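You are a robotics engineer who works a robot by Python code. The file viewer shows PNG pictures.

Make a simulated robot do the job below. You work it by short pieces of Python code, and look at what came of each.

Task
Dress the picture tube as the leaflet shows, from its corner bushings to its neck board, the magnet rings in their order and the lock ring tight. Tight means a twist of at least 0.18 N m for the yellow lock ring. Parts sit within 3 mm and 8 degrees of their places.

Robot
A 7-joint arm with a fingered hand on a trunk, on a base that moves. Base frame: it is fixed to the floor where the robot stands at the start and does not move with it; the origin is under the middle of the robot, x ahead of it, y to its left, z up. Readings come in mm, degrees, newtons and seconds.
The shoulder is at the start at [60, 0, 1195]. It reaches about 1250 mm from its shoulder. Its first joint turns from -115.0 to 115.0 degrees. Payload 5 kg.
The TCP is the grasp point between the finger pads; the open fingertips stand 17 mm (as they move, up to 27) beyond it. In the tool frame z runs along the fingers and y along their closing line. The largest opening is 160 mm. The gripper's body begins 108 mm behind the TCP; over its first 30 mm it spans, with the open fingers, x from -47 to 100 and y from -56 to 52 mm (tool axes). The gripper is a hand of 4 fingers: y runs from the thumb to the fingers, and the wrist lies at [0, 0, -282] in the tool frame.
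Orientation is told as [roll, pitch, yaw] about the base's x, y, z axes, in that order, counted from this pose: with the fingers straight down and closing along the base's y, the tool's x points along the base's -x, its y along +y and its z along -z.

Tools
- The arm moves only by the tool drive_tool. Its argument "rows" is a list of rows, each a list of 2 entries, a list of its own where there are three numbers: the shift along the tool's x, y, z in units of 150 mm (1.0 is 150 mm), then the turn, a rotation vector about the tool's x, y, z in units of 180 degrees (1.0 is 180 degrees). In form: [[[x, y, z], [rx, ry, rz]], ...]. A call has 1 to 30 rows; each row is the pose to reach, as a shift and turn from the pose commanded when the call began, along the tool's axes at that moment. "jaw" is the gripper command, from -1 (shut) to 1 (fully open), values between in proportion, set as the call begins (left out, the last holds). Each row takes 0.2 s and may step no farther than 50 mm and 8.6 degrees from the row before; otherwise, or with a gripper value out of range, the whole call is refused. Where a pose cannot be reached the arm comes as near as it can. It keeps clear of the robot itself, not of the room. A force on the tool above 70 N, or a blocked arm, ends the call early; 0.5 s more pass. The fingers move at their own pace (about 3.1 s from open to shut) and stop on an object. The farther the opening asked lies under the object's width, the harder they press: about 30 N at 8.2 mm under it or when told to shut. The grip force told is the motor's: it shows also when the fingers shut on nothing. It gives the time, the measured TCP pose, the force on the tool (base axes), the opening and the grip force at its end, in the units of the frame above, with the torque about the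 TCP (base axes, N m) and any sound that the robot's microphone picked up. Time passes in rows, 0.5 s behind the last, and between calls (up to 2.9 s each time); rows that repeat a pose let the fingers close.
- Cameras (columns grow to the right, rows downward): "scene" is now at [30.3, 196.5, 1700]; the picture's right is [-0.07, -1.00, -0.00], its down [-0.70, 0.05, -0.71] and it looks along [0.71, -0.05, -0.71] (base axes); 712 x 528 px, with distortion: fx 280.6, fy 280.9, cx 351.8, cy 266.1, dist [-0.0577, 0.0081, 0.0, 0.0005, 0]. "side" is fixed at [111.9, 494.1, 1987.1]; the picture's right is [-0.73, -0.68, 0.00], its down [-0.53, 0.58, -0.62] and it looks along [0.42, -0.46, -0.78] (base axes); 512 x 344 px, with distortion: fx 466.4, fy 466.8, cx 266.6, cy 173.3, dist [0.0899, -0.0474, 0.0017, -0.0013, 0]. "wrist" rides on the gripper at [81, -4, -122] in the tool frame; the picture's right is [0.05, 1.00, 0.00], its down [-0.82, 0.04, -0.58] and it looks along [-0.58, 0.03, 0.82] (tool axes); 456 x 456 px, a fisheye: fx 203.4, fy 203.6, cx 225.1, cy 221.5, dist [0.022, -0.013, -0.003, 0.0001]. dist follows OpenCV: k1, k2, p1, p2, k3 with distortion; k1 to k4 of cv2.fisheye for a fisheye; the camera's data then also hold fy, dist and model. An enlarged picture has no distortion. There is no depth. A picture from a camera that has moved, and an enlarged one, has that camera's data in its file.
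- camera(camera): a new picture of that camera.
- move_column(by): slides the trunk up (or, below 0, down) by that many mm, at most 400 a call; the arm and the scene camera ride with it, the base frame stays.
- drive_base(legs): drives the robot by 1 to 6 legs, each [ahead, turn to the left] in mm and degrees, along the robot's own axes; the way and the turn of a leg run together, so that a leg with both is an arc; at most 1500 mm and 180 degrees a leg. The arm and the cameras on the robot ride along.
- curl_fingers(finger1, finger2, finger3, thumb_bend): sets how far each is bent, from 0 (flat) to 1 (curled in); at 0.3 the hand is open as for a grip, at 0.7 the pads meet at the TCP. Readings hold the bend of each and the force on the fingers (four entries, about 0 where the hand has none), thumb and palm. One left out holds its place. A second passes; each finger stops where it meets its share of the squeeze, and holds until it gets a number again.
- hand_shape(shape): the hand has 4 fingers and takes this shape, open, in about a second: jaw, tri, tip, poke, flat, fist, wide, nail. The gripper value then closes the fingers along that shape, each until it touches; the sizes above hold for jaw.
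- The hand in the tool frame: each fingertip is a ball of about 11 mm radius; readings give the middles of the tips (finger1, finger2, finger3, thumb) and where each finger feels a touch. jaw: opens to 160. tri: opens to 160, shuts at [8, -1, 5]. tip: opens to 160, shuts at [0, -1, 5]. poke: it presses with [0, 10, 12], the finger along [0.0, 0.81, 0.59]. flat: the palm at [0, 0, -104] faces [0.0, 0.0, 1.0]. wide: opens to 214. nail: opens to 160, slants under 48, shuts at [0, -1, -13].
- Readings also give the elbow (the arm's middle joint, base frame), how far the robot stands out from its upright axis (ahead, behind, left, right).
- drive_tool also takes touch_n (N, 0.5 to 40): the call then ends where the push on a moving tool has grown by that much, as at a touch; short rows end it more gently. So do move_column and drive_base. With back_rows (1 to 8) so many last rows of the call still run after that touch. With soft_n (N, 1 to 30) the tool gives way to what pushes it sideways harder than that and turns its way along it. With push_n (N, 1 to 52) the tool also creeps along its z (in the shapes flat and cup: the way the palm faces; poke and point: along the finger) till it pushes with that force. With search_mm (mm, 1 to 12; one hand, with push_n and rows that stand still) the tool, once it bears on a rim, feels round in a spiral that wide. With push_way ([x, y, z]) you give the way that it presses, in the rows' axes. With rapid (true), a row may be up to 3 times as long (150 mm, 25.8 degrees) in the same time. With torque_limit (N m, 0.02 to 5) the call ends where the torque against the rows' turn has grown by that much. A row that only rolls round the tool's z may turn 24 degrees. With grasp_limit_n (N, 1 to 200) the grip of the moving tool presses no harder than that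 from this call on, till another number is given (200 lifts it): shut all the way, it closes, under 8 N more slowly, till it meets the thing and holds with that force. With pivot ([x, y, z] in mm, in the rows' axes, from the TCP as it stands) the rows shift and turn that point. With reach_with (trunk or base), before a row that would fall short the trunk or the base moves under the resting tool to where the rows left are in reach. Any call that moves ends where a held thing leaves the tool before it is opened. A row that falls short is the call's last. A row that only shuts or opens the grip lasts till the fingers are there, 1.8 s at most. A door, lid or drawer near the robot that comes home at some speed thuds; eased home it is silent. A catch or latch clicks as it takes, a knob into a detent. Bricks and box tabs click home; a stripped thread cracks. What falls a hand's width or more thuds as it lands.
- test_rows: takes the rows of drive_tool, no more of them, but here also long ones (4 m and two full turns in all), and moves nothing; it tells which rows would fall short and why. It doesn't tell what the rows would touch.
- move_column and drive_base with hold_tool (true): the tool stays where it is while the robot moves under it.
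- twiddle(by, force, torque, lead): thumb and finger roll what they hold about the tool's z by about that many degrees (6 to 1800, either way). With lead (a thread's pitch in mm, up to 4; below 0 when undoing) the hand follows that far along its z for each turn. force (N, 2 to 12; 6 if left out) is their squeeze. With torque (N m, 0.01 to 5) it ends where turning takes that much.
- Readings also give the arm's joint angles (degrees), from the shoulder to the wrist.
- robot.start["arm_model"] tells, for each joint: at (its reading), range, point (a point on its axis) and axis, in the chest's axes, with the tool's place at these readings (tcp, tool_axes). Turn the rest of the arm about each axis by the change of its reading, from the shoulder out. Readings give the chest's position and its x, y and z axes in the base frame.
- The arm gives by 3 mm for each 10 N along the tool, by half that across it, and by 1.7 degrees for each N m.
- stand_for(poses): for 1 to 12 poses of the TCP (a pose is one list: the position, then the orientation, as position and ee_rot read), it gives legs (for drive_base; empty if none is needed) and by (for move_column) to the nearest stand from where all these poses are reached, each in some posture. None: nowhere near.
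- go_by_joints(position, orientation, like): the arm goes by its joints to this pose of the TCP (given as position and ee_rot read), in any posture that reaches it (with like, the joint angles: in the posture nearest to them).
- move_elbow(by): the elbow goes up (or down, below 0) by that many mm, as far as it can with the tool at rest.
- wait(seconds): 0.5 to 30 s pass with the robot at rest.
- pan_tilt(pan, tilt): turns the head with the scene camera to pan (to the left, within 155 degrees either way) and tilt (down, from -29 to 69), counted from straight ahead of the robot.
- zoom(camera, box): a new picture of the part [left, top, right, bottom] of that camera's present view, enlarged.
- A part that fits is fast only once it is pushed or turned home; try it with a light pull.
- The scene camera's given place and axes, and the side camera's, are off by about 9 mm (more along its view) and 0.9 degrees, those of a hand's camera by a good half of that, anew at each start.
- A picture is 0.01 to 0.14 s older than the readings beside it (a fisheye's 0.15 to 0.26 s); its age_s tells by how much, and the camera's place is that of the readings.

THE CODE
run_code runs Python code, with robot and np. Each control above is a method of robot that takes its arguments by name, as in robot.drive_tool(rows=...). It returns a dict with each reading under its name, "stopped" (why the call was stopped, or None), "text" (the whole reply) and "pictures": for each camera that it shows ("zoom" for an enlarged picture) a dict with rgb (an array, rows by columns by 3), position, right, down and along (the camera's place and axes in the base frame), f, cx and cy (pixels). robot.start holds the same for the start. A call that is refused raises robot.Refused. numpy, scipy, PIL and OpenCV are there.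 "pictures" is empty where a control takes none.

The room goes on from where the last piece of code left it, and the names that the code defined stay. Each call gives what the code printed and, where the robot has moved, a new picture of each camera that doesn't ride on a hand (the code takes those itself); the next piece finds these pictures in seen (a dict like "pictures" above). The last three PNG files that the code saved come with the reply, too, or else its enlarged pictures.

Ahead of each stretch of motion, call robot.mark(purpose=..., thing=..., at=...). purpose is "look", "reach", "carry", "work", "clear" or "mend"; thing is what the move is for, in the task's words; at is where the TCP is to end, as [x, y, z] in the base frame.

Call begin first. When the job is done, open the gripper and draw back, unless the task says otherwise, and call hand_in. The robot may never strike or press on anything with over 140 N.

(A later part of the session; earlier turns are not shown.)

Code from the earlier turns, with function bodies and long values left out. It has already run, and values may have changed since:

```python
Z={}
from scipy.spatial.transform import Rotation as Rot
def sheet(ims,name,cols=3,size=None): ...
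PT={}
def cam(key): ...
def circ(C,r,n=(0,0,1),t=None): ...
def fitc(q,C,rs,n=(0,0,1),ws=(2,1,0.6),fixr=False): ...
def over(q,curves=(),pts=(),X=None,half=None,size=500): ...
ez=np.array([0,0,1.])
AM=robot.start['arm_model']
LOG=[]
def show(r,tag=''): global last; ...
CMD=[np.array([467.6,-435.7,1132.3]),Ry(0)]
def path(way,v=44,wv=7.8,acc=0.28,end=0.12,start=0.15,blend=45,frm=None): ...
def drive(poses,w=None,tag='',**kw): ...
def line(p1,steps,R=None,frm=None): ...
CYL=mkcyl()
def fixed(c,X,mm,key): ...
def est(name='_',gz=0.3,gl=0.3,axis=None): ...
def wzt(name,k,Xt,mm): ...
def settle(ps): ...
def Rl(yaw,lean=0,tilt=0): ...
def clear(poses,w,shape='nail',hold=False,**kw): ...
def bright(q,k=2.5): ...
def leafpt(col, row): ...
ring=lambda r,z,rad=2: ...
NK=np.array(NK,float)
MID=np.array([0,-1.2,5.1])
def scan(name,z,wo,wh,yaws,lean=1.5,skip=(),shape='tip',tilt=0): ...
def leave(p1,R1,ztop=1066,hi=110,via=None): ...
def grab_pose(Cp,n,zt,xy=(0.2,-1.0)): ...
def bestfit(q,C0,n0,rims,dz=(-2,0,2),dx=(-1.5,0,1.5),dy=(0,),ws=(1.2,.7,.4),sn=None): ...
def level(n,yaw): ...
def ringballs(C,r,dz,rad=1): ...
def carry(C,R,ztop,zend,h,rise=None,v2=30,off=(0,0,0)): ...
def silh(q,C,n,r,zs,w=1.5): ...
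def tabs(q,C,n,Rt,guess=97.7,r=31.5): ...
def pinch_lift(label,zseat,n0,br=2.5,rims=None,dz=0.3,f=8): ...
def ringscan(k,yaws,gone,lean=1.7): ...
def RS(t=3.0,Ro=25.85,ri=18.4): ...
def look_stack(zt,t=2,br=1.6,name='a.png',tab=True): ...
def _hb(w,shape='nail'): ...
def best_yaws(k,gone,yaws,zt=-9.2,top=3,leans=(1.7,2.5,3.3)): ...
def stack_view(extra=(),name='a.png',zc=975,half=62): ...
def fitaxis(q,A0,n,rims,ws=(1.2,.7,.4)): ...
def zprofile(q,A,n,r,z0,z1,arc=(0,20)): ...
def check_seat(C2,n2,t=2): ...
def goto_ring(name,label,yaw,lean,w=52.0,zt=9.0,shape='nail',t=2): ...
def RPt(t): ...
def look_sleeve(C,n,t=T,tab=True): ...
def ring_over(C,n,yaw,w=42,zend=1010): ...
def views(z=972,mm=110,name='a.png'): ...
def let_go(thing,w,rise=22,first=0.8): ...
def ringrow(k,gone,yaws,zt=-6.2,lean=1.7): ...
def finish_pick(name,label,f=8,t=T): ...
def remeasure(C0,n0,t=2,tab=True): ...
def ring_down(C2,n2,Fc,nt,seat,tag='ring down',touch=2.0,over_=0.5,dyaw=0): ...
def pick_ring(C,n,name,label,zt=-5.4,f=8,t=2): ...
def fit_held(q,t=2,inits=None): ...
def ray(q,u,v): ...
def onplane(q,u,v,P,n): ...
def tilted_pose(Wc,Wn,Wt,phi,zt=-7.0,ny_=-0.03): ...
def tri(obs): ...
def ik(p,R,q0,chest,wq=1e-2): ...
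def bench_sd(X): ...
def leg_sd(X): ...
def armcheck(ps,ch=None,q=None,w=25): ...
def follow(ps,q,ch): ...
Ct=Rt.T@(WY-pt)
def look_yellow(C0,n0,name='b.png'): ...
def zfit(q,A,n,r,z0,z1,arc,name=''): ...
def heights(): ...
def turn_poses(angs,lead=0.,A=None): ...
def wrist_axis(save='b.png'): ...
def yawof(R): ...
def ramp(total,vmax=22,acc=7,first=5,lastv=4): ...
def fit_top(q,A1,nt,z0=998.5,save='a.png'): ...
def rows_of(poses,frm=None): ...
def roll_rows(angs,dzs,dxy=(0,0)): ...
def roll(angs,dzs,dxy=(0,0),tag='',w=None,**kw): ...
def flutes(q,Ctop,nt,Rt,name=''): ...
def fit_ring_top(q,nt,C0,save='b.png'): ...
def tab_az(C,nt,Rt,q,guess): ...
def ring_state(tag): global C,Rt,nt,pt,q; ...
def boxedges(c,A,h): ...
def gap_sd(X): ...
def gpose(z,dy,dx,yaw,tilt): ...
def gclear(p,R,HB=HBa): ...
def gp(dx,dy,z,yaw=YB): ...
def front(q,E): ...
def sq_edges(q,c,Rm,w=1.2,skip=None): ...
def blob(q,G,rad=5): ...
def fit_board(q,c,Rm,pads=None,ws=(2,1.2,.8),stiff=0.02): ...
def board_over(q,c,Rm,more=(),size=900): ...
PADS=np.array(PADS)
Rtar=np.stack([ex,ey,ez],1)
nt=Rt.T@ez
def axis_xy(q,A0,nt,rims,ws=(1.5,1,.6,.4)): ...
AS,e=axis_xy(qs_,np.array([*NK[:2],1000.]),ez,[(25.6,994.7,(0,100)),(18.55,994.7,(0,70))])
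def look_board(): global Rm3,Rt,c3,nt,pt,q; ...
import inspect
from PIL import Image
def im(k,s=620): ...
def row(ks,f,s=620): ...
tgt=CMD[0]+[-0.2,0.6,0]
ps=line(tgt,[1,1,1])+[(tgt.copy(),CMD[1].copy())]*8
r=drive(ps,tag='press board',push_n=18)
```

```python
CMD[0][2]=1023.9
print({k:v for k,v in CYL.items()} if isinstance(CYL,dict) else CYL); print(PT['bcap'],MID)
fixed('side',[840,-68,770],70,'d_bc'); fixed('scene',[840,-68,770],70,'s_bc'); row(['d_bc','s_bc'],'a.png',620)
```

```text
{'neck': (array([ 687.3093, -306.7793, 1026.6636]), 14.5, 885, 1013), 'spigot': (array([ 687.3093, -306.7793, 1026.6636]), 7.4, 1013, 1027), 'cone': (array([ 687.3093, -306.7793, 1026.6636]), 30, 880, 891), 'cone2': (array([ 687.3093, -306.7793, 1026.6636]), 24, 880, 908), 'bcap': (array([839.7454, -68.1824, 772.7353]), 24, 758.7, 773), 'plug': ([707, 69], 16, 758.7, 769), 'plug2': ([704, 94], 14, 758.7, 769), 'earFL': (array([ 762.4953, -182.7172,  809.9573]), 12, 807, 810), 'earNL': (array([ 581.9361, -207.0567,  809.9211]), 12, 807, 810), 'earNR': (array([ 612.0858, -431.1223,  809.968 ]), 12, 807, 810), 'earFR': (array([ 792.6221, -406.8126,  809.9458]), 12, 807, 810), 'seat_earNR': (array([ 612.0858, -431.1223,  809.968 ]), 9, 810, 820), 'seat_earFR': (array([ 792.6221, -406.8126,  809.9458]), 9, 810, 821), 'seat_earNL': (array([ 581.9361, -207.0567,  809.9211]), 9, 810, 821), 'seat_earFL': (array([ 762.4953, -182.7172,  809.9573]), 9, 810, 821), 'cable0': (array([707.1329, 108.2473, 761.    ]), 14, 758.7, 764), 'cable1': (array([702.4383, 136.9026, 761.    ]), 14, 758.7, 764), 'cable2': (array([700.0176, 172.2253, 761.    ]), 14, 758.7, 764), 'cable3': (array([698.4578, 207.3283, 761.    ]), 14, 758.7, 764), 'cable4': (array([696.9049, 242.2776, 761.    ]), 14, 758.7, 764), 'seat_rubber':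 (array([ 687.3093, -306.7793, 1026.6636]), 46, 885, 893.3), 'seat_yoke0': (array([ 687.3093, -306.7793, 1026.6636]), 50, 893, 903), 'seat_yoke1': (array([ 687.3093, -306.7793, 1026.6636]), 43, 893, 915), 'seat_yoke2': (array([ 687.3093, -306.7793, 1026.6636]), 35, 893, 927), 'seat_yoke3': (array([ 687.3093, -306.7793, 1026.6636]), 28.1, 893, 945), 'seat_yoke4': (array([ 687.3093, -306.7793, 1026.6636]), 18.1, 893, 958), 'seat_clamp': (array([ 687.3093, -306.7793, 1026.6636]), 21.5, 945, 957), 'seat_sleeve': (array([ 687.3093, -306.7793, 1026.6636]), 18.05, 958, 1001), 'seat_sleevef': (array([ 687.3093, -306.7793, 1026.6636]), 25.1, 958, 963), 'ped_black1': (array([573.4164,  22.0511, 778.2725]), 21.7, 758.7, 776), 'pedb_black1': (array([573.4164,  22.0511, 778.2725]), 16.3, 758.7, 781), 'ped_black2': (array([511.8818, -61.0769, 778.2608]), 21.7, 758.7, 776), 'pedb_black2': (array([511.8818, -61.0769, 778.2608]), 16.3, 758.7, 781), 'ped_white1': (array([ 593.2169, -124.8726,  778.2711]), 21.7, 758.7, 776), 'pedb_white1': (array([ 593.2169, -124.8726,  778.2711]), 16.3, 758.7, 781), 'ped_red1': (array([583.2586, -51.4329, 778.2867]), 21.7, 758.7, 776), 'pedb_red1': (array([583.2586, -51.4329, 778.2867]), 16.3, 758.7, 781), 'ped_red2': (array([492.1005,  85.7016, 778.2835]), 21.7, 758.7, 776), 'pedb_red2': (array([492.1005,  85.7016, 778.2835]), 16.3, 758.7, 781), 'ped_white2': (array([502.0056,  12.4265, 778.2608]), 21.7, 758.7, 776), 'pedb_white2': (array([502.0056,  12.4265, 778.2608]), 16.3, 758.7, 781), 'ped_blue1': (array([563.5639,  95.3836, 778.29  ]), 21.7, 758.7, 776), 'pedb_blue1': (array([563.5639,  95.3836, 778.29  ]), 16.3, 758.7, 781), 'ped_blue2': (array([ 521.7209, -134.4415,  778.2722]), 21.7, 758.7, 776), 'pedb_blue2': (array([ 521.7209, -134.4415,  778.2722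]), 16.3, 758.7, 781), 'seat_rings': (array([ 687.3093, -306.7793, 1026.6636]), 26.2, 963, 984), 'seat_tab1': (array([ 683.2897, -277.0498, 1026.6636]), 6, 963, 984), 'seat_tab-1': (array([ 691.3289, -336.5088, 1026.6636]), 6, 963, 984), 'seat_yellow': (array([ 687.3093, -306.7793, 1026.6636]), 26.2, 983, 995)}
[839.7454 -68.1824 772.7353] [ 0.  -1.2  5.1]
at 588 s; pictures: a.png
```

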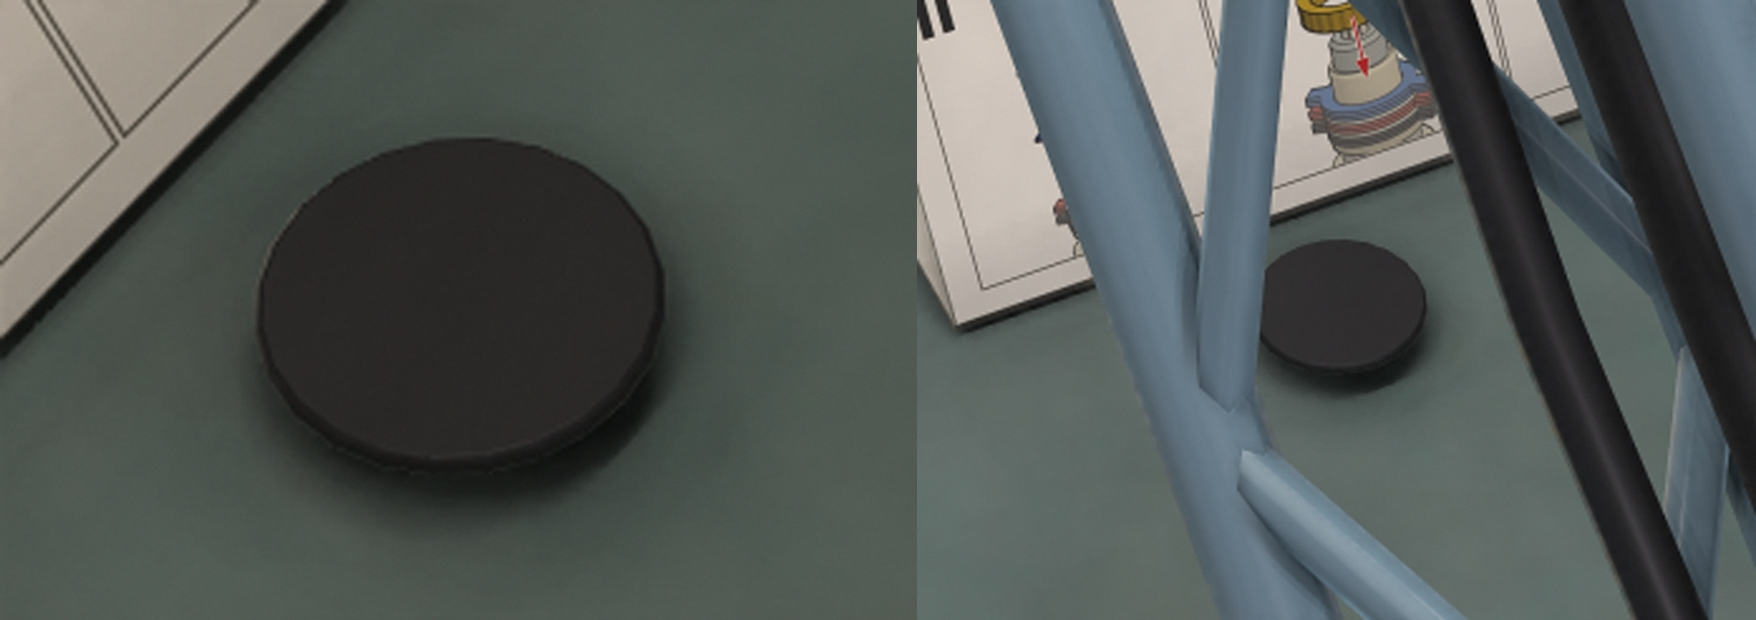

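```python
for i in range(108,172):
    tag,t=LOG[i]; print(i,tag,t['position'][2],'F',t['ft_force'][2],'w',t['grip_width'],t['grip_force'],t['fingertips'][1][1:],t['fingertips'][3][1:],[x for x in (t.get('touch') or []) if x])
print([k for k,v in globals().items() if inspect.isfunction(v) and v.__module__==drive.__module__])
```

```text
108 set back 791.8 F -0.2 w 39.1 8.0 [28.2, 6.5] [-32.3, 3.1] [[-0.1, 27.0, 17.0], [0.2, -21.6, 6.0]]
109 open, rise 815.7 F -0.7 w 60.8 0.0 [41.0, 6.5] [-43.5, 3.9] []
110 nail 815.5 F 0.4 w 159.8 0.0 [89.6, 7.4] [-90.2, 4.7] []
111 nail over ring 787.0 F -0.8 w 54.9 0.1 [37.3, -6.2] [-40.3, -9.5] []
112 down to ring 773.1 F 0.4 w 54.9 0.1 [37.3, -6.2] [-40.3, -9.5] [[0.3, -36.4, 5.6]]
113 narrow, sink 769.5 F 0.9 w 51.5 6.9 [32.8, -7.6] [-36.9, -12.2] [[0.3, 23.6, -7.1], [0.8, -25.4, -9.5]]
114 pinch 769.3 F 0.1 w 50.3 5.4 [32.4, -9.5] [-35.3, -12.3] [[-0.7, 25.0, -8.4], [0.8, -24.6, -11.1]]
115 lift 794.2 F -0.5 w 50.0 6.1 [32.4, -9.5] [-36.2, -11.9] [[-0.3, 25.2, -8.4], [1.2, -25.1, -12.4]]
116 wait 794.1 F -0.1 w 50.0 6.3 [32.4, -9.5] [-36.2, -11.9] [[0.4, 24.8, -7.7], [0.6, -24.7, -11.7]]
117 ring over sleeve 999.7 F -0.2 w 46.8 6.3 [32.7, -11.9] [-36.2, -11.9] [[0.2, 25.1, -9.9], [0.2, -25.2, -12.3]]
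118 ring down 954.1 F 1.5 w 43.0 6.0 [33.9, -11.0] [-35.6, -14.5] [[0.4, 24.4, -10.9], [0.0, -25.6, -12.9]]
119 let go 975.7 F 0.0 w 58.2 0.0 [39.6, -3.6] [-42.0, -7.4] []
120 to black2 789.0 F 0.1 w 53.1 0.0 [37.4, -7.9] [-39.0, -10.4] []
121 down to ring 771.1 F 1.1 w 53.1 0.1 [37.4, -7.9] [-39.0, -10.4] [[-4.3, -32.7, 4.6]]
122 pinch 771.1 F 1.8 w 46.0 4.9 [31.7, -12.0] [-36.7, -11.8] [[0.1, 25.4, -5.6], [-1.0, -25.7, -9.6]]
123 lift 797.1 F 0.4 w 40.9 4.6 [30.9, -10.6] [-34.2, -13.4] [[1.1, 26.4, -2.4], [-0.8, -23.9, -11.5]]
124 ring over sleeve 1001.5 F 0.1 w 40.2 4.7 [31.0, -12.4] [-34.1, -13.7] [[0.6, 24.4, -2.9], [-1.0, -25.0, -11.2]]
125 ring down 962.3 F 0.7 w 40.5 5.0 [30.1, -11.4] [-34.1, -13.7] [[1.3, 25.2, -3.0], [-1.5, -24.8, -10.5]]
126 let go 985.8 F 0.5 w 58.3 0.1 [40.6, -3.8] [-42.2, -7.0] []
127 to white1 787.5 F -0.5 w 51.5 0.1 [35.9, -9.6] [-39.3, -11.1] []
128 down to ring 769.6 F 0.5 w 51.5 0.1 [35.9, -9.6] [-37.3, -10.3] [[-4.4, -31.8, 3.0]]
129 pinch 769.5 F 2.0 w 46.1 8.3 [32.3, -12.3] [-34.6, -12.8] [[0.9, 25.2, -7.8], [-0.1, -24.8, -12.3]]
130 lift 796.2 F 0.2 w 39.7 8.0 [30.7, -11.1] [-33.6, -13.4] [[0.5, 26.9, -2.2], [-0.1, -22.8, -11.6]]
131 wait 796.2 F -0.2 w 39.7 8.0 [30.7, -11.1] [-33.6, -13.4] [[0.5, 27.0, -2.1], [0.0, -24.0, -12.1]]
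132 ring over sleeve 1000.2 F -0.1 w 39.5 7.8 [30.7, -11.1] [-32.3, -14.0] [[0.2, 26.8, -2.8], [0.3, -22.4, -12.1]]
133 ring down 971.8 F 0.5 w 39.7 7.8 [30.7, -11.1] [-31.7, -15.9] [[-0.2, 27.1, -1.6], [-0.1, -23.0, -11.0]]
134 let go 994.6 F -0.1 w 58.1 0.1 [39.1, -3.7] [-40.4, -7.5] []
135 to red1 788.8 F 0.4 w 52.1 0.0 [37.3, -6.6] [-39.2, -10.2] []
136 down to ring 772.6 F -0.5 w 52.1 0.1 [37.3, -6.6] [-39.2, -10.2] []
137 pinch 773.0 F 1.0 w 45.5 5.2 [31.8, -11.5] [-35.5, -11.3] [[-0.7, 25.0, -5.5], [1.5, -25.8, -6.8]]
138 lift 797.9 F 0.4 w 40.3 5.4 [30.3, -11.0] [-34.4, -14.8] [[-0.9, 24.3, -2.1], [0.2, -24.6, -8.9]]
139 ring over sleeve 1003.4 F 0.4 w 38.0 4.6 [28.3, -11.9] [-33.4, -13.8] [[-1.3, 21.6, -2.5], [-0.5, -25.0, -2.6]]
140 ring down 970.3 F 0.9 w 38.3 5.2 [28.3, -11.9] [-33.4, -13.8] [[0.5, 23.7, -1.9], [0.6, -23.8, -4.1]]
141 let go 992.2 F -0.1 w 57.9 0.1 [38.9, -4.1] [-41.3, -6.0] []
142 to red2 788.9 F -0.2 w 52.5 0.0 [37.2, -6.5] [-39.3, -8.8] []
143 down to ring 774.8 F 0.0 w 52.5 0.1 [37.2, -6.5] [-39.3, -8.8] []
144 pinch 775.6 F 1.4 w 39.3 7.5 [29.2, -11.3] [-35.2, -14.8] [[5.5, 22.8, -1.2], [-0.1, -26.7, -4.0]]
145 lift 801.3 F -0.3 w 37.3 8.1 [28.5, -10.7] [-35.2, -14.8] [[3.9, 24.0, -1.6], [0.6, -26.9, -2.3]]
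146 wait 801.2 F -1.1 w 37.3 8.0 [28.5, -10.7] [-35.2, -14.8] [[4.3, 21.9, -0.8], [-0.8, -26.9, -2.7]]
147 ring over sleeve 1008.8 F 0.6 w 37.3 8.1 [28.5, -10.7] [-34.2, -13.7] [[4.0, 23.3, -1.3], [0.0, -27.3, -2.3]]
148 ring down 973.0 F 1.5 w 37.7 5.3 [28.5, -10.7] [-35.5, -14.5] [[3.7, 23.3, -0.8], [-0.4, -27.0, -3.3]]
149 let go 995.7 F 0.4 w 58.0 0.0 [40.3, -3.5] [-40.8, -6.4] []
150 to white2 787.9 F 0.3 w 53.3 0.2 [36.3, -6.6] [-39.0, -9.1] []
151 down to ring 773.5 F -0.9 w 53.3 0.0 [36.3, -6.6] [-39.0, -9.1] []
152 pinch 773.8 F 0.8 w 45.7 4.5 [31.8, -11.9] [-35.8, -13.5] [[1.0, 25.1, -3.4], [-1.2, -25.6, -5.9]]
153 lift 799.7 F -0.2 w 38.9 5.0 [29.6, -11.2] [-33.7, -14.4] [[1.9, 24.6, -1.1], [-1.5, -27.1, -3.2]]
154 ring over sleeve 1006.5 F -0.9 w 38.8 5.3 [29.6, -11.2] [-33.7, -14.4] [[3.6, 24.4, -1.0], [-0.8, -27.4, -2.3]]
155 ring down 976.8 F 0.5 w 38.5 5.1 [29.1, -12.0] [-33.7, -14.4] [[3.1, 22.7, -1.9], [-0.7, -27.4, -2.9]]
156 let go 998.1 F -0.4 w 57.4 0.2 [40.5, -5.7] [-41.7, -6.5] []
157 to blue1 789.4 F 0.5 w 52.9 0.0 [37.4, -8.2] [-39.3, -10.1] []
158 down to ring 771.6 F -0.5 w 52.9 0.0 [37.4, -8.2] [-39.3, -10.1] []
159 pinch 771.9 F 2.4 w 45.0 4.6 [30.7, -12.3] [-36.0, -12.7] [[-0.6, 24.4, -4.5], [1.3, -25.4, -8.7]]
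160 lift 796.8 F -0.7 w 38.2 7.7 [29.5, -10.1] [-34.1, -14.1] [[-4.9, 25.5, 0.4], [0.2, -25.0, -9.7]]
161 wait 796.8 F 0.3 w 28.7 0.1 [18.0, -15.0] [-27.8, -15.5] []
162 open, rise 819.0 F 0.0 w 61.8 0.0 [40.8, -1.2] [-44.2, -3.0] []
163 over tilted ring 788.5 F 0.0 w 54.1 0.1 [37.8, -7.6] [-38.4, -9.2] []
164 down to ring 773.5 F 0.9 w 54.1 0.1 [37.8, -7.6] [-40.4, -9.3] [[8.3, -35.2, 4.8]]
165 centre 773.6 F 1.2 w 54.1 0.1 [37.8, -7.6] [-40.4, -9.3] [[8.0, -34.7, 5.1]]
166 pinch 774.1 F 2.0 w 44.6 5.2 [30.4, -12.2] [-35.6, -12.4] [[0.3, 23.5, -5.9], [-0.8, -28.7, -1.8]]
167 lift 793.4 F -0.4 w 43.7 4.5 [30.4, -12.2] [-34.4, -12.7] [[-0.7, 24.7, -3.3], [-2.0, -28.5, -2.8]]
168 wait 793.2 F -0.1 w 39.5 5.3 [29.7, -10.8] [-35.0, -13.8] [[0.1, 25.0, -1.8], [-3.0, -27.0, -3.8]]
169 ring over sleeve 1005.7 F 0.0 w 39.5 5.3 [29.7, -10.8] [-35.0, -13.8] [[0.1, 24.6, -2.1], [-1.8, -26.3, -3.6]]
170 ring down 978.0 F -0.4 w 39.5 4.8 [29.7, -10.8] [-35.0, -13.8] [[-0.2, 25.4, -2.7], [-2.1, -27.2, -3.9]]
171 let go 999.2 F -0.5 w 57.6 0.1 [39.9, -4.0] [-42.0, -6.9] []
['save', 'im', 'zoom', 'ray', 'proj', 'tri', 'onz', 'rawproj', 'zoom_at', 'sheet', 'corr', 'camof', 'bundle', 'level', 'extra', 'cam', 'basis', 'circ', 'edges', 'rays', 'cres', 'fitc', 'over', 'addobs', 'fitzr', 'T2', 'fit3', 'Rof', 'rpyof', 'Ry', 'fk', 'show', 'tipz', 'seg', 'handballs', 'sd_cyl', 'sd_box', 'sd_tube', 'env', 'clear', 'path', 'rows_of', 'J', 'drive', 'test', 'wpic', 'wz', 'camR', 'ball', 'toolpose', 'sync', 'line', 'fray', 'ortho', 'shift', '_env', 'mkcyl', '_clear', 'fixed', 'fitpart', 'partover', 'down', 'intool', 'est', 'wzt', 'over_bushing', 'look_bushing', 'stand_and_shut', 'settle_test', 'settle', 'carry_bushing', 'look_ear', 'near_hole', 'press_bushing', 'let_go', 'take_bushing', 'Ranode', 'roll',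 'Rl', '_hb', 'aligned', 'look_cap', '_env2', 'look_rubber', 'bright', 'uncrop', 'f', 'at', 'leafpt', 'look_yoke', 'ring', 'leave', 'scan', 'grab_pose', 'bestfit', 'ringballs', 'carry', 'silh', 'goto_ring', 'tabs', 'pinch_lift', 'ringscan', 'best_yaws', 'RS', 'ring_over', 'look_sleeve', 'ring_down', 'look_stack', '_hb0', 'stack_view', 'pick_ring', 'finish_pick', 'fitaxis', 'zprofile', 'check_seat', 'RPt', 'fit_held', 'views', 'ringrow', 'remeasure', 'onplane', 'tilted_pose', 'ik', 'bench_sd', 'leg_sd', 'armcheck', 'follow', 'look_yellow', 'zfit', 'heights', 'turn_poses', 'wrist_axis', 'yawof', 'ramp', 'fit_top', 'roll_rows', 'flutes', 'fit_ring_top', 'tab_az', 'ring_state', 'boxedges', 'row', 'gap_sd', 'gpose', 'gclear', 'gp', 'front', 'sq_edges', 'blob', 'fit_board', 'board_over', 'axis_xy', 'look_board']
at 588 s; pictures: none, as the robot has not moved
```

```python
CYL['seat_board']=(NK,41.5,1016,1031.5); CYL['seat_peg']=(NK,4,1031,1039.2)
qd=cam('d_bc'); 
C,rs,e,Es=fitc(qd,PT['bcap'],[(23.3,0,None)]); print(C,rs,e)
scan('bcap',760.5,54,46,[10,25,40,50,60,70,80,90,102,115,130,150,170,187],lean=1.5,shape='nail')
q0=np.array(last['joint angles'],float); ch=np.array(last['chest position'])
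```

```text
[839.9201 -68.2463 772.7353] [np.float64(23.270545768344494)] 0.12374391345143741
bcap 10 [(23.3, 'idle', 'leaflet'), (28.1, 'fingers', 'leaflet')] [(5.9, 'idle', 'leaflet'), (29.9, 'fingers', 'leaflet')]
bcap 25 [(16.3, 'fingers', 'leaflet'), (20.7, 'pinch', 'leaflet')] [(15.9, 'fingers', 'leaflet'), (21.9, 'pinch', 'leaflet')]
bcap 40 [(5.5, 'fingers', 'leaflet'), (12.1, 'pinch', 'leaflet')] [(3.2, 'fingers', 'leaflet'), (14.0, 'pinch', 'leaflet')]
bcap 50 [(-0.8, 'fingers', 'leaflet'), (7.2, 'pinch', 'leaflet')] [(-4.2, 'fingers', 'leaflet'), (9.5, 'pinch', 'leaflet')]
bcap 60 [(-6.1, 'fingers', 'leaflet'), (3.4, 'pinch', 'leaflet')] [(-10.5, 'fingers', 'leaflet'), (5.9, 'pinch', 'leaflet')]
bcap 70 [(-10.8, 'fingers', 'leaflet'), (0.7, 'pinch', 'leaflet')] [(-15.5, 'fingers', 'leaflet'), (3.0, 'pinch', 'leaflet')]
bcap 80 [(-14.9, 'fingers', 'leaflet'), (-0.9, 'pinch', 'leaflet')] [(-16.8, 'fingers', 'leaflet'), (1.0, 'pinch', 'leaflet')]
bcap 90 [(-16.8, 'fingers', 'leaflet'), (-1.7, 'pinch', 'leaflet')] [(-14.2, 'fingers', 'leaflet'), (-0.2, 'pinch', 'leaflet')]
bcap 102 [(-16.5, 'fingers', 'leaflet'), (-1.8, 'pinch', 'leaflet')] [(-13.8, 'fingers', 'leaflet'), (-0.4, 'pinch', 'leaflet')]
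bcap 115 [(-15.0, 'fingers', 'leaflet'), (-0.9, 'pinch', 'leaflet')] [(-16.7, 'fingers', 'leaflet'), (0.9, 'pinch', 'leaflet')]
bcap 130 [(-8.4, 'fingers', 'leaflet'), (-4.1, 'idle', 'tubeboard')] [(-13.3, 'fingers', 'leaflet'), (-1.9, 'idle', 'tubeboard')]
bcap 150 [(1.6, 'idle', 'tubeboard'), (2.0, 'fingers', 'leaflet')] [(-0.9, 'fingers', 'leaflet'), (11.1, 'idle', 'tubeboard')]
bcap 170 [(5.4, 'cam', 'leaflet'), (6.6, 'idle', 'tubeboard')] [(5.4, 'cam', 'leaflet'), (9.3, 'idle', 'tubeboard')]
bcap 187 [(5.8, 'cam', 'leaflet'), (8.0, 'idle', 'leaflet')] [(2.2, 'idle', 'leaflet'), (5.8, 'cam', 'leaflet')]
at 588 s; pictures: none, as the robot has not moved
```

```python
print(np.array(AM['range']))
PT['bcap']=np.array([839.85,-68.2,772.74])
def cap_way(yaw,lean=1.5,zt=10):
    R=Rl(yaw,lean); p=PT['bcap']+[-1.1,-0.5,0]-R@np.array([0,-0.8,0])+[0,0,zt]
    p0=CMD[0].copy(); d=np.array([*(p-p0)[:2],0.]); L=np.linalg.norm(d); d/=L
    return [([p0[0],p0[1],1064],CMD[1],20),(np.array([p0[0],p0[1],1064])+d*100,None,50),(p+[-8,0,120],R,70),(p,R)],p,R
for yaw in (15,25,32,40):
    way,p,R=cap_way(yaw); ps=path(way,start=0.3,end=0.1)
    q,qs=follow(ps,q0,ch); print(yaw,len(ps),q.round(0),qs[:,-1].max().round(1))
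    print(robot.test_rows(rows=rows_of(ps[:30]))['text'])
    print(clear(path(way,v=6,wv=2)[6:],53,'nail',n=4))
```

```text
[[-112.  112.]
 [ -18.  155.]
 [-147.  147.]
 [   2.  147.]
 [-164.  164.]
 [-115.  115.]
 [-172.  172.]]
15 18 [-21.  66. -41.  99.  90.  40. 172.] 115.8
would fall short: row 11, 12, 13, 14, 15, 16, 17, 18 (row 11: joint 7 at its end (1 is at the shoulder); short by 28.0 mm and 7.0 degrees; another posture of the arm reaches the last pose; with reach_with the robot looks for a place from which the rows are in reach)
fingertips at the last pose, as now bent (base frame): [[785.0, 18.0, 779.0], [836.0, -58.0, 793.0], [843.0, 33.0, 779.0], [842.0, -81.0, 795.0]]
[(3.0, 'pinch', 'bcap', 78), (6.0, 'pinch', 'table', 78), (6.4, 'pinch', 'seat_board', 0), (14.0, 'fingers', 'bcap', 78)]
25 17 [-28.  77. -58.  94.  90.  58. 172.] 86.1
would fall short: row 11, 12, 13, 14, 15, 16, 17 (row 11: joint 7 at its end (1 is at the shoulder); short by 30.0 mm and 7.0 degrees; another posture of the arm reaches the last pose; with reach_with the robot looks for a place from which the rows are in reach)
fingertips at the last pose, as now bent (base frame): [[771.0, 7.0, 779.0], [835.0, -59.0, 793.0], [825.0, 32.0, 779.0], [845.0, -80.0, 795.0]]
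[(3.1, 'pinch', 'bcap', 78), (6.0, 'pinch', 'table', 78), (6.4, 'pinch', 'seat_board', 0), (13.9, 'fingers', 'bcap', 78)]
32 16 [-31.  82. -65.  90.  90.  66. 172.] 63.2
would fall short: row 10, 11, 12, 13, 14, 15, 16 (row 10: joint 7 at its end (1 is at the shoulder); short by 8.0 mm and 2.0 degrees; another posture of the arm reaches the last pose; with reach_with the robot looks for a place from which the rows are in reach)
fingertips at the last pose, as now bent (base frame): [[762.0, -2.0, 779.0], [834.0, -59.0, 793.0], [813.0, 30.0, 779.0], [846.0, -80.0, 795.0]]
[(3.0, 'pinch', 'bcap', 78), (6.0, 'pinch', 'table', 78), (6.4, 'pinch', 'seat_board', 0), (13.8, 'fingers', 'bcap', 78)]
40 15 [-32.  87. -71.  85.  90.  72. 172.] 36.9
would fall short: row 10, 11, 12, 13, 14, 15 (row 10: joint 7 at its end (1 is at the shoulder); short by 16.0 mm and 3.0 degrees; another posture of the arm reaches the last pose; with reach_with the robot looks for a place from which the rows are in reach)
fingertips at the last pose, as now bent (base frame): [[754.0, -13.0, 779.0], [832.0, -60.0, 793.0], [800.0, 26.0, 779.0], [848.0, -78.0, 795.0]]
[(2.8, 'pinch', 'bcap', 78), (6.0, 'pinch', 'table', 78), (6.3, 'pinch', 'seat_board', 0), (13.6, 'fingers', 'bcap', 78)]
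at 588 s; pictures: scene, side
```

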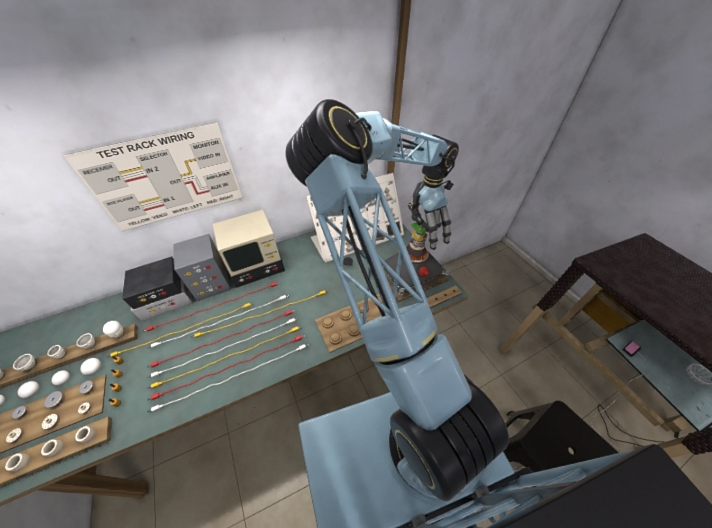

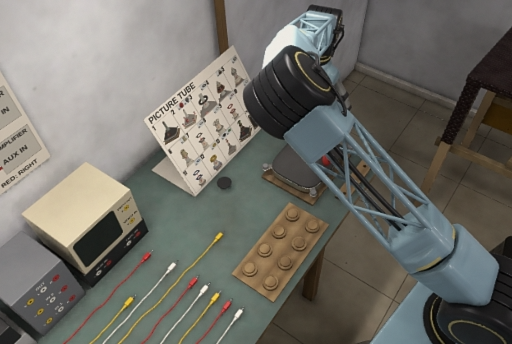

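```python
for tilt in (-6,-4,0,4):
    print('tilt',tilt,(Rl(175,1.5,tilt)@[0,0,-1]).round(3))
    for y in (165,172,178,184):
        R=Rl(y,1.5,tilt); g=(np.array([*PT['bcap'][:2],771])-R@np.array([0,-1,-11.5]),R)
        a=clear(g,54,'nail',skip=['table','bcap'],n=3); b=clear(g,46,'nail',hold=True,skip=['table','bcap'],n=3)
        print('  ',y,[x[:3] for x in a],[x[:3] for x in b])
```

```text
tilt -6 [0.106 0.017 0.994]
   165 [(-7.3, 'cam', 'leaflet'), (1.0, 'idle', 'tubeboard'), (8.4, 'idle', 'earFL')] [(-7.3, 'cam', 'leaflet'), (0.9, 'idle', 'tubeboard'), (9.9, 'fingers', 'leaflet')]
   172 [(-9.2, 'cam', 'leaflet'), (11.8, 'idle', 'tubeboard'), (15.6, 'idle', 'earFL')] [(-9.2, 'cam', 'leaflet'), (12.1, 'idle', 'tubeboard'), (16.0, 'fingers', 'leaflet')]
   178 [(-9.8, 'cam', 'leaflet'), (22.8, 'fingers', 'leaflet'), (23.1, 'idle', 'tubeboard')] [(-9.8, 'cam', 'leaflet'), (17.0, 'idle', 'leaflet'), (21.5, 'fingers', 'leaflet')]
   184 [(-9.5, 'cam', 'leaflet'), (11.2, 'idle', 'leaflet'), (27.5, 'fingers', 'leaflet')] [(-9.5, 'cam', 'leaflet'), (7.2, 'idle', 'leaflet'), (27.2, 'fingers', 'leaflet')]
tilt -4 [0.072 0.02  0.997]
   165 [(-2.9, 'cam', 'leaflet'), (0.0, 'idle', 'tubeboard'), (8.3, 'idle', 'earFL')] [(-2.9, 'cam', 'leaflet'), (1.0, 'idle', 'tubeboard'), (10.2, 'fingers', 'leaflet')]
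   172 [(-4.7, 'cam', 'leaflet'), (11.1, 'idle', 'tubeboard'), (15.1, 'idle', 'earFL')] [(-4.7, 'cam', 'leaflet'), (12.2, 'idle', 'tubeboard'), (16.3, 'fingers', 'leaflet')]
   178 [(-5.2, 'cam', 'leaflet'), (22.6, 'fingers', 'leaflet'), (22.6, 'idle', 'tubeboard')] [(-5.2, 'cam', 'leaflet'), (17.0, 'idle', 'leaflet'), (21.8, 'fingers', 'leaflet')]
   184 [(-4.8, 'cam', 'leaflet'), (11.8, 'idle', 'leaflet'), (27.3, 'fingers', 'leaflet')] [(-4.8, 'cam', 'leaflet'), (7.2, 'idle', 'leaflet'), (27.5, 'fingers', 'leaflet')]
tilt 0 [0.002 0.026 1.   ]
   165 [(-1.8, 'idle', 'tubeboard'), (6.1, 'cam', 'leaflet'), (8.4, 'idle', 'earFL')] [(1.4, 'idle', 'tubeboard'), (6.1, 'cam', 'leaflet'), (10.7, 'fingers', 'leaflet')]
   172 [(4.6, 'cam', 'leaflet'), (10.0, 'idle', 'tubeboard'), (14.4, 'idle', 'earFL')] [(4.6, 'cam', 'leaflet'), (12.7, 'idle', 'tubeboard'), (16.8, 'fingers', 'leaflet')]
   178 [(4.2, 'cam', 'leaflet'), (21.7, 'idle', 'tubeboard'), (22.2, 'fingers', 'leaflet')] [(4.2, 'cam', 'leaflet'), (17.1, 'idle', 'leaflet'), (22.3, 'fingers', 'leaflet')]
   184 [(4.7, 'cam', 'leaflet'), (13.2, 'idle', 'leaflet'), (27.0, 'fingers', 'leaflet')] [(4.7, 'cam', 'leaflet'), (7.6, 'idle', 'leaflet'), (28.1, 'fingers', 'leaflet')]
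tilt 4 [-0.067  0.032  0.997]
   165 [(-3.3, 'idle', 'tubeboard'), (9.0, 'idle', 'earFL'), (11.9, 'fingers', 'leaflet')] [(1.9, 'idle', 'tubeboard'), (11.2, 'fingers', 'leaflet'), (15.2, 'cam', 'leaflet')]
   172 [(9.1, 'idle', 'tubeboard'), (13.9, 'cam', 'leaflet'), (14.1, 'idle', 'earFL')] [(13.3, 'idle', 'tubeboard'), (13.9, 'cam', 'leaflet'), (17.3, 'fingers', 'leaflet')]
   178 [(13.7, 'cam', 'leaflet'), (21.0, 'idle', 'tubeboard'), (21.8, 'fingers', 'leaflet')] [(13.7, 'cam', 'leaflet'), (16.7, 'idle', 'leaflet'), (22.8, 'fingers', 'leaflet')]
   184 [(14.2, 'cam', 'leaflet'), (14.6, 'idle', 'leaflet'), (26.6, 'fingers', 'leaflet')] [(6.6, 'idle', 'leaflet'), (14.2, 'cam', 'leaflet'), (28.7, 'fingers', 'leaflet')]
at 588 s; pictures: none, as the robot has not moved
```

```python
robot.mark(purpose='clear',thing='neck board',at=(CMD[0]+[0,0,34]).round().tolist())
r=drive(settle(line(CMD[0]+[0,0,34],[2,3,4,8,10,7])),w=53,tag='let go',grasp_limit_n=30)
pt,Rt=est('m',gz=1,gl=.6)
BW=np.array([*NK[:2],1029.5]); q=wzt('m','z',Rt.T@(BW-pt),110)
Rbw=Rot.from_euler('z',7.0,degrees=True).as_matrix(); print(Rtar.round(3))
c3,Rm3=fit_board(q,Rt.T@(BW-pt),Rt.T@Rtar,PADS,ws=(3,2,1.2,.8)); Wn=Rt@Rm3
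print('wrist: board',(pt+Rt@c3).round(2),'az %.1f'%np.degrees(np.arctan2(Wn[1,0],Wn[0,0])),'n',Wn[:,2].round(3))
fixed('scene',[*NK[:2],1022],60,'s_bd'); qs_=cam('s_bd'); cS,RmS=fit_board(qs_,np.array([*AS[:2],1031.]),Rtar,PADS,ws=(2.5,1.5,.8),stiff=.3)
v=cS-qs_['position']; h=np.array([v[0],v[1],0]); X=qs_['position']+v*((AS-qs_['position'])@h)/(v@h); print('scene: z %.1f, sideways %.2f'%(X[2],np.linalg.norm((X-AS)[:2])),'az %.1f'%np.degrees(np.arctan2(RmS[1,0],RmS[0,0])))
sheet([board_over(q,c3,Rm3,size=700),board_over(qs_,cS,RmS,size=950)],'a.png')
```

```text
let go t 589.9 pos [686.1, -307.7, 1055.4] rot [0.1, -0.9, 102.6] F [0.0, 0.5, 0.1] T [-0.02, 0.01, 0.01] w 52.5 gf 0.1 ff [0.1, 0.0, 0.0, 0.0, 0.1, 0.0] stop None
    joints allow a turn about the tool's z of: [80.0, -360.0]
   read-cmd [-0.4  1.5 -2.5] [-0.05 -0.03  0.22] tips [0.5, 37.5, -7.8] [0.0, -38.8, -9.7] q [-14.7, 52.2, -65.4, 94.8, 51.1, 68.5, 103.9] chest [0.7, 0.7, 1195.4]
   meas [ 685.83 -307.9  1054.63] meas-cmd [-0.68  1.32 -3.27] [-0.13 -0.03  0.22] -> cmd [ 686.1  -308.42 1054.63]
[[ 0.991 -0.134  0.   ]
 [ 0.134  0.991  0.   ]
 [ 0.     0.     1.   ]]
board [ 0.21 -2.4  24.47] n [-0.01   0.013 -1.   ] edges 61 pads 1 res 0.011
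wrist: board [ 688.23 -307.54 1030.15] az 6.8 n [-0.01  -0.005  1.   ]
board [ 686.19 -305.95 1031.71] n [ 0.001 -0.003  1.   ] edges 87 pads 11 res 0.028
scene: z 1031.0, sideways 0.05 az 6.9
at 590 s; pictures: scene, side, a.png
```

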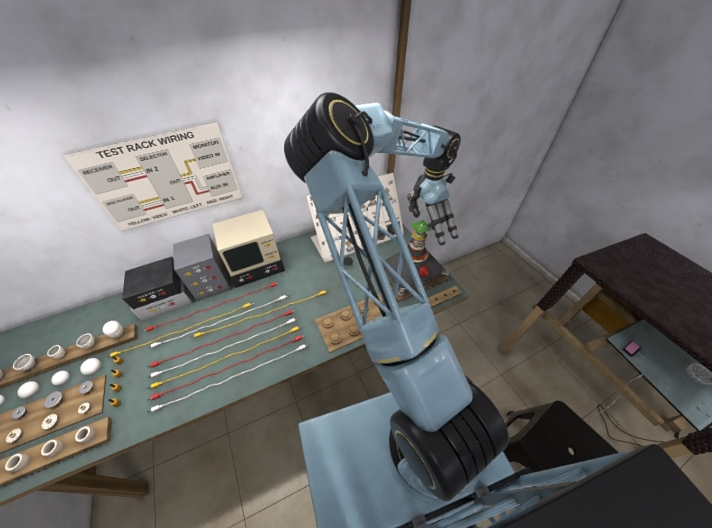

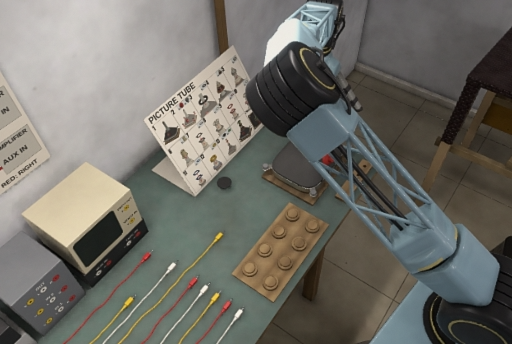

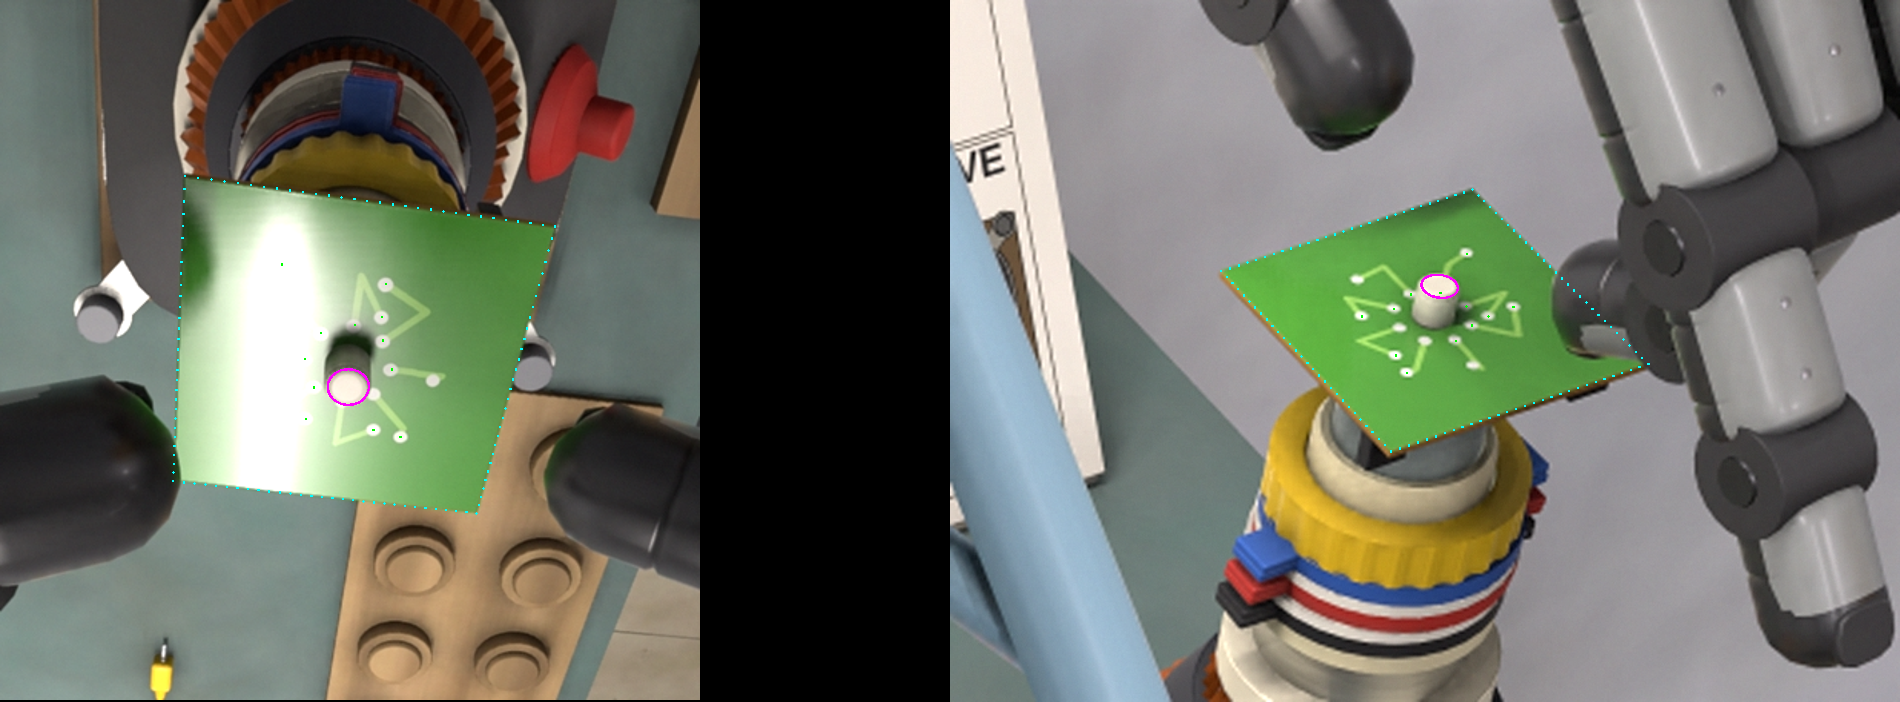

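```python
Rc=Rl(178,1.5,6); PC=np.array([0,-1.0,-12.0])
Wc=PT['bcap']+[-1.1,-0.5,0]
pg=Wc+[0,0,-1.8]-Rc@PC; pa=pg+[0,0,24]
p0=CMD[0].copy(); d=np.array([*(pa-p0)[:2],0.]); d/=np.linalg.norm(d)
way=[(np.array([p0[0],p0[1],1066])+d*30,Rl(110,0.5,1),30),(np.array([p0[0],p0[1],1066])+d*130,None,50),(pa+[-14,4,120],Rc,70),(pa,Rc)]
ps=settle(path(way,start=0.25,end=0.1)); print(len(ps),pg.round(1),pa.round(1))
fine=path(way,v=6,wv=2)
print(clear(fine,53,'nail',n=8)); print(len(fine))
print(robot.test_rows(rows=rows_of(ps[:30]))['text'])
q,qs=follow(ps,np.array(last['joint angles'],float),np.array(last['chest position'])); print(q.round(0))
```

```text
18 [840.  -70.1 759. ] [840.  -70.1 783. ]
[(-3.1, 'idle', 'seat_board', 32), (2.1, 'pinch', 'bcap', 80), (6.3, 'pinch', 'table', 80), (6.4, 'pinch', 'seat_board', 0), (13.1, 'fingers', 'bcap', 80), (14.1, 'idle', 'seat_peg', 26), (14.9, 'pinch', 'seat_peg', 6), (16.8, 'idle', 'earFL', 77)]
81
every row is in reach
fingertips at the last pose, as now bent (base frame): [[864.0, -192.0, 802.0], [838.0, -106.0, 793.0], [804.0, -192.0, 798.0], [841.0, -30.0, 793.0]]
[-19.  67. -38.  85.  55.  41.  51.]
at 590 s; pictures: scene, side
```

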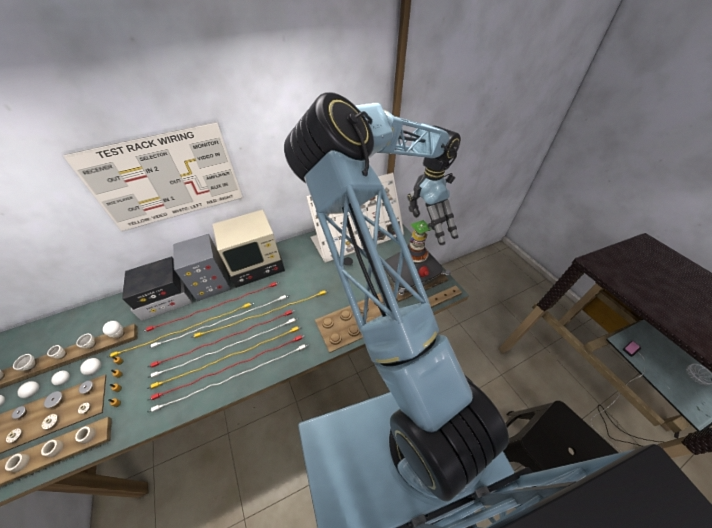

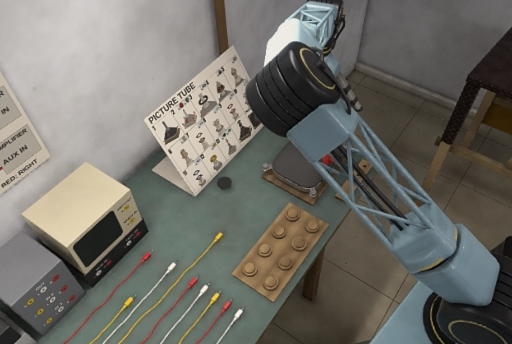

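```python
way=[(np.array([p0[0],p0[1],1070])+d*30,Rl(108,0.5,1),30),(np.array([p0[0],p0[1],1070])+d*225,None,80),(pa+[-14,4,120],Rc,70),(pa,Rc)]
ps=settle(path(way,start=0.25,end=0.1)); fine=path(way,v=6,wv=2)
c=clear(fine[2:-3],53,'nail',n=6); print(len(ps),c)
tx=robot.test_rows(rows=rows_of(ps[:30]))['text']; print(tx[:60])
assert c[0][0]>6 and tx.startswith('every')
robot.mark(purpose='reach',thing='black cap',at=pg.round().tolist())
r=drive(ps,tag='to black cap')
pt,Rt=est('m'); Ct=Rt.T@(Wc-pt); nt=Rt.T@ez; q=wzt('m','z',Ct,120)
print('exp',Ct.round(2),nt.round(3))
over(bright(q,2),[circ(Ct,23.3,nt),circ(Ct-nt*2,24,nt)],[],Ct,58,1000).save('b.png')
```

```text
18 [(5.7, 'pinch', 'bcap', 82), (9.5, 'pinch', 'seat_board', 0), (13.4, 'pinch', 'table', 82), (16.8, 'idle', 'earFL', 82), (17.5, 'pinch', 'seat_peg', 3), (18.1, 'fingers', 'bcap', 82)]
every row is in reach
fingertips at the last pose, as now be
Traceback (most recent call last):
  File "code282", line 5, in <module>
    assert c[0][0]>6 and tx.startswith('every')
           ^^^^^^^^^^^^^^^^^^^^^^^^^^^^^^^^^^^^
AssertionError
at 590 s; pictures: scene, side
```

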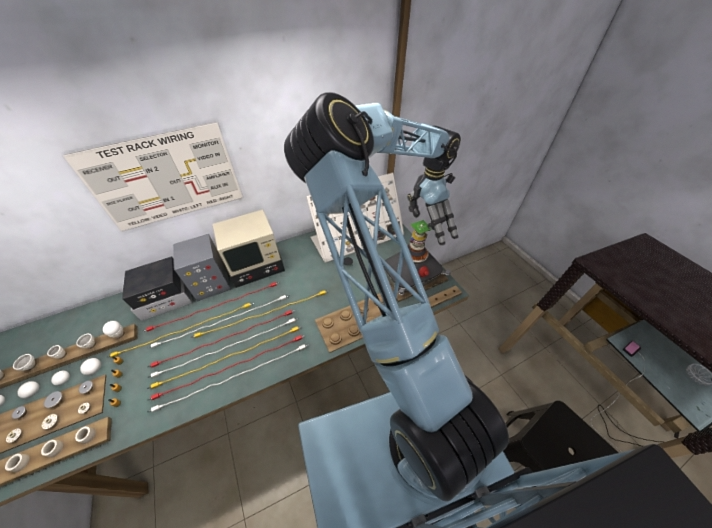

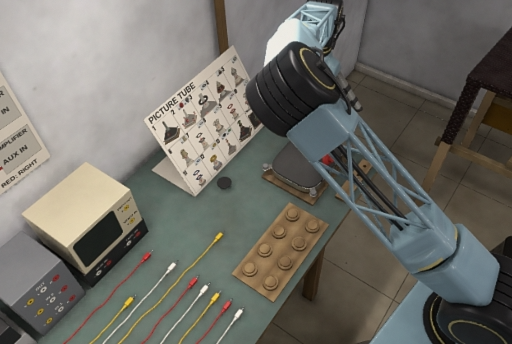

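```python
robot.mark(purpose='reach',thing='black cap',at=pg.round().tolist())
r=drive(ps,tag='to black cap')
pt,Rt=est('m'); Ct=Rt.T@(Wc-pt); nt=Rt.T@ez; q=wzt('m','z',Ct,120)
print('exp',Ct.round(2),nt.round(3))
over(bright(q,2),[circ(Ct,23.3,nt),circ(Ct-nt*2,24,nt)],[],Ct,58,1000).save('b.png')
```

```text
to black cap t 593.6 pos [840.2, -70.0, 784.1] rot [1.5, 6.0, 178.0] F [-0.4, 0.2, -0.1] T [-0.01, 0.0, 0.0] w 52.7 gf 0.1 ff [0.0, 0.1, 0.0, 0.0, 0.0, 0.1] stop None
    joints allow a turn about the tool's z of: [130.0, -300.0]
   read-cmd [0.2 0.1 1.1] [ 0. -0. -0.] tips [0.5, 37.5, -7.8] [0.0, -38.8, -9.7] q [-19.6, 66.9, -38.3, 85.3, 55.3, 41.0, 50.8] chest [0.2, 0.3, 1195.6]
   meas [840.62 -70.13 782.98] meas-cmd [ 0.66 -0.07 -0.06] [-0.03  0.02  0.05] -> cmd [840.15 -70.08 783.02]
exp [-2.74 -1.62  9.99] [ 0.104  0.027 -0.994]
at 594 s; pictures: scene, side, b.png
```

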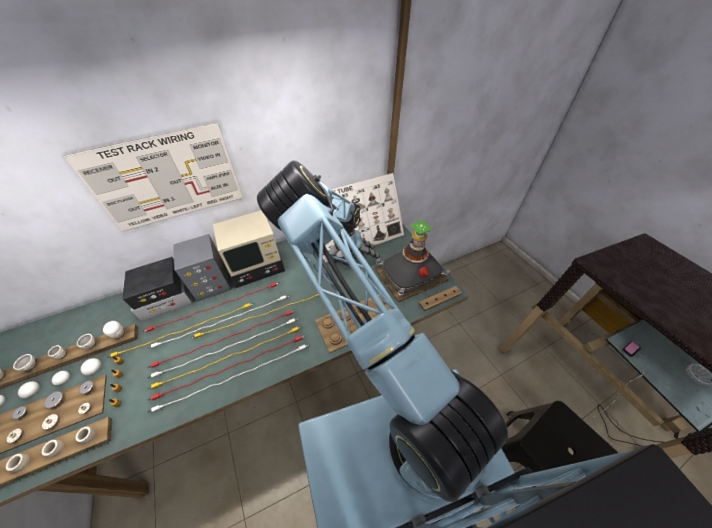

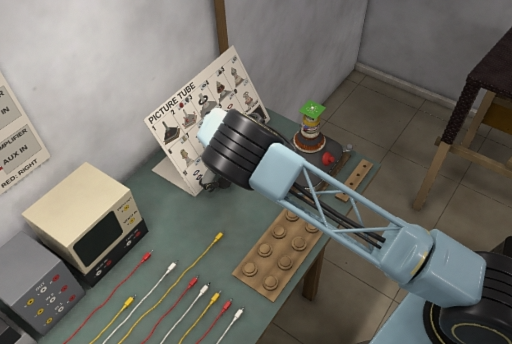

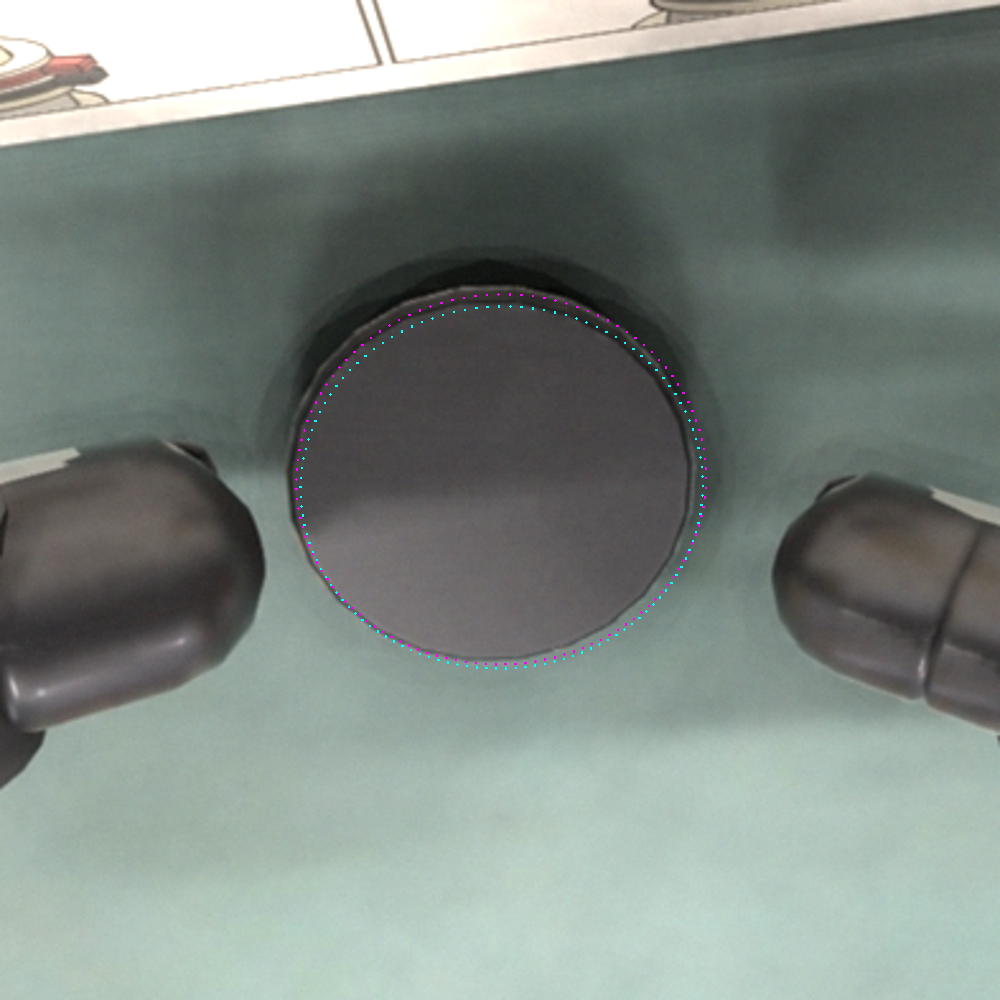

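```python
qq=wzt('m','y',Ct+[20,-1,0],30); Image.fromarray(bright(qq,2.2)['rgb']).resize((900,900),Image.LANCZOS).save('a.png')
```

```text
at 594 s; pictures: a.png
```

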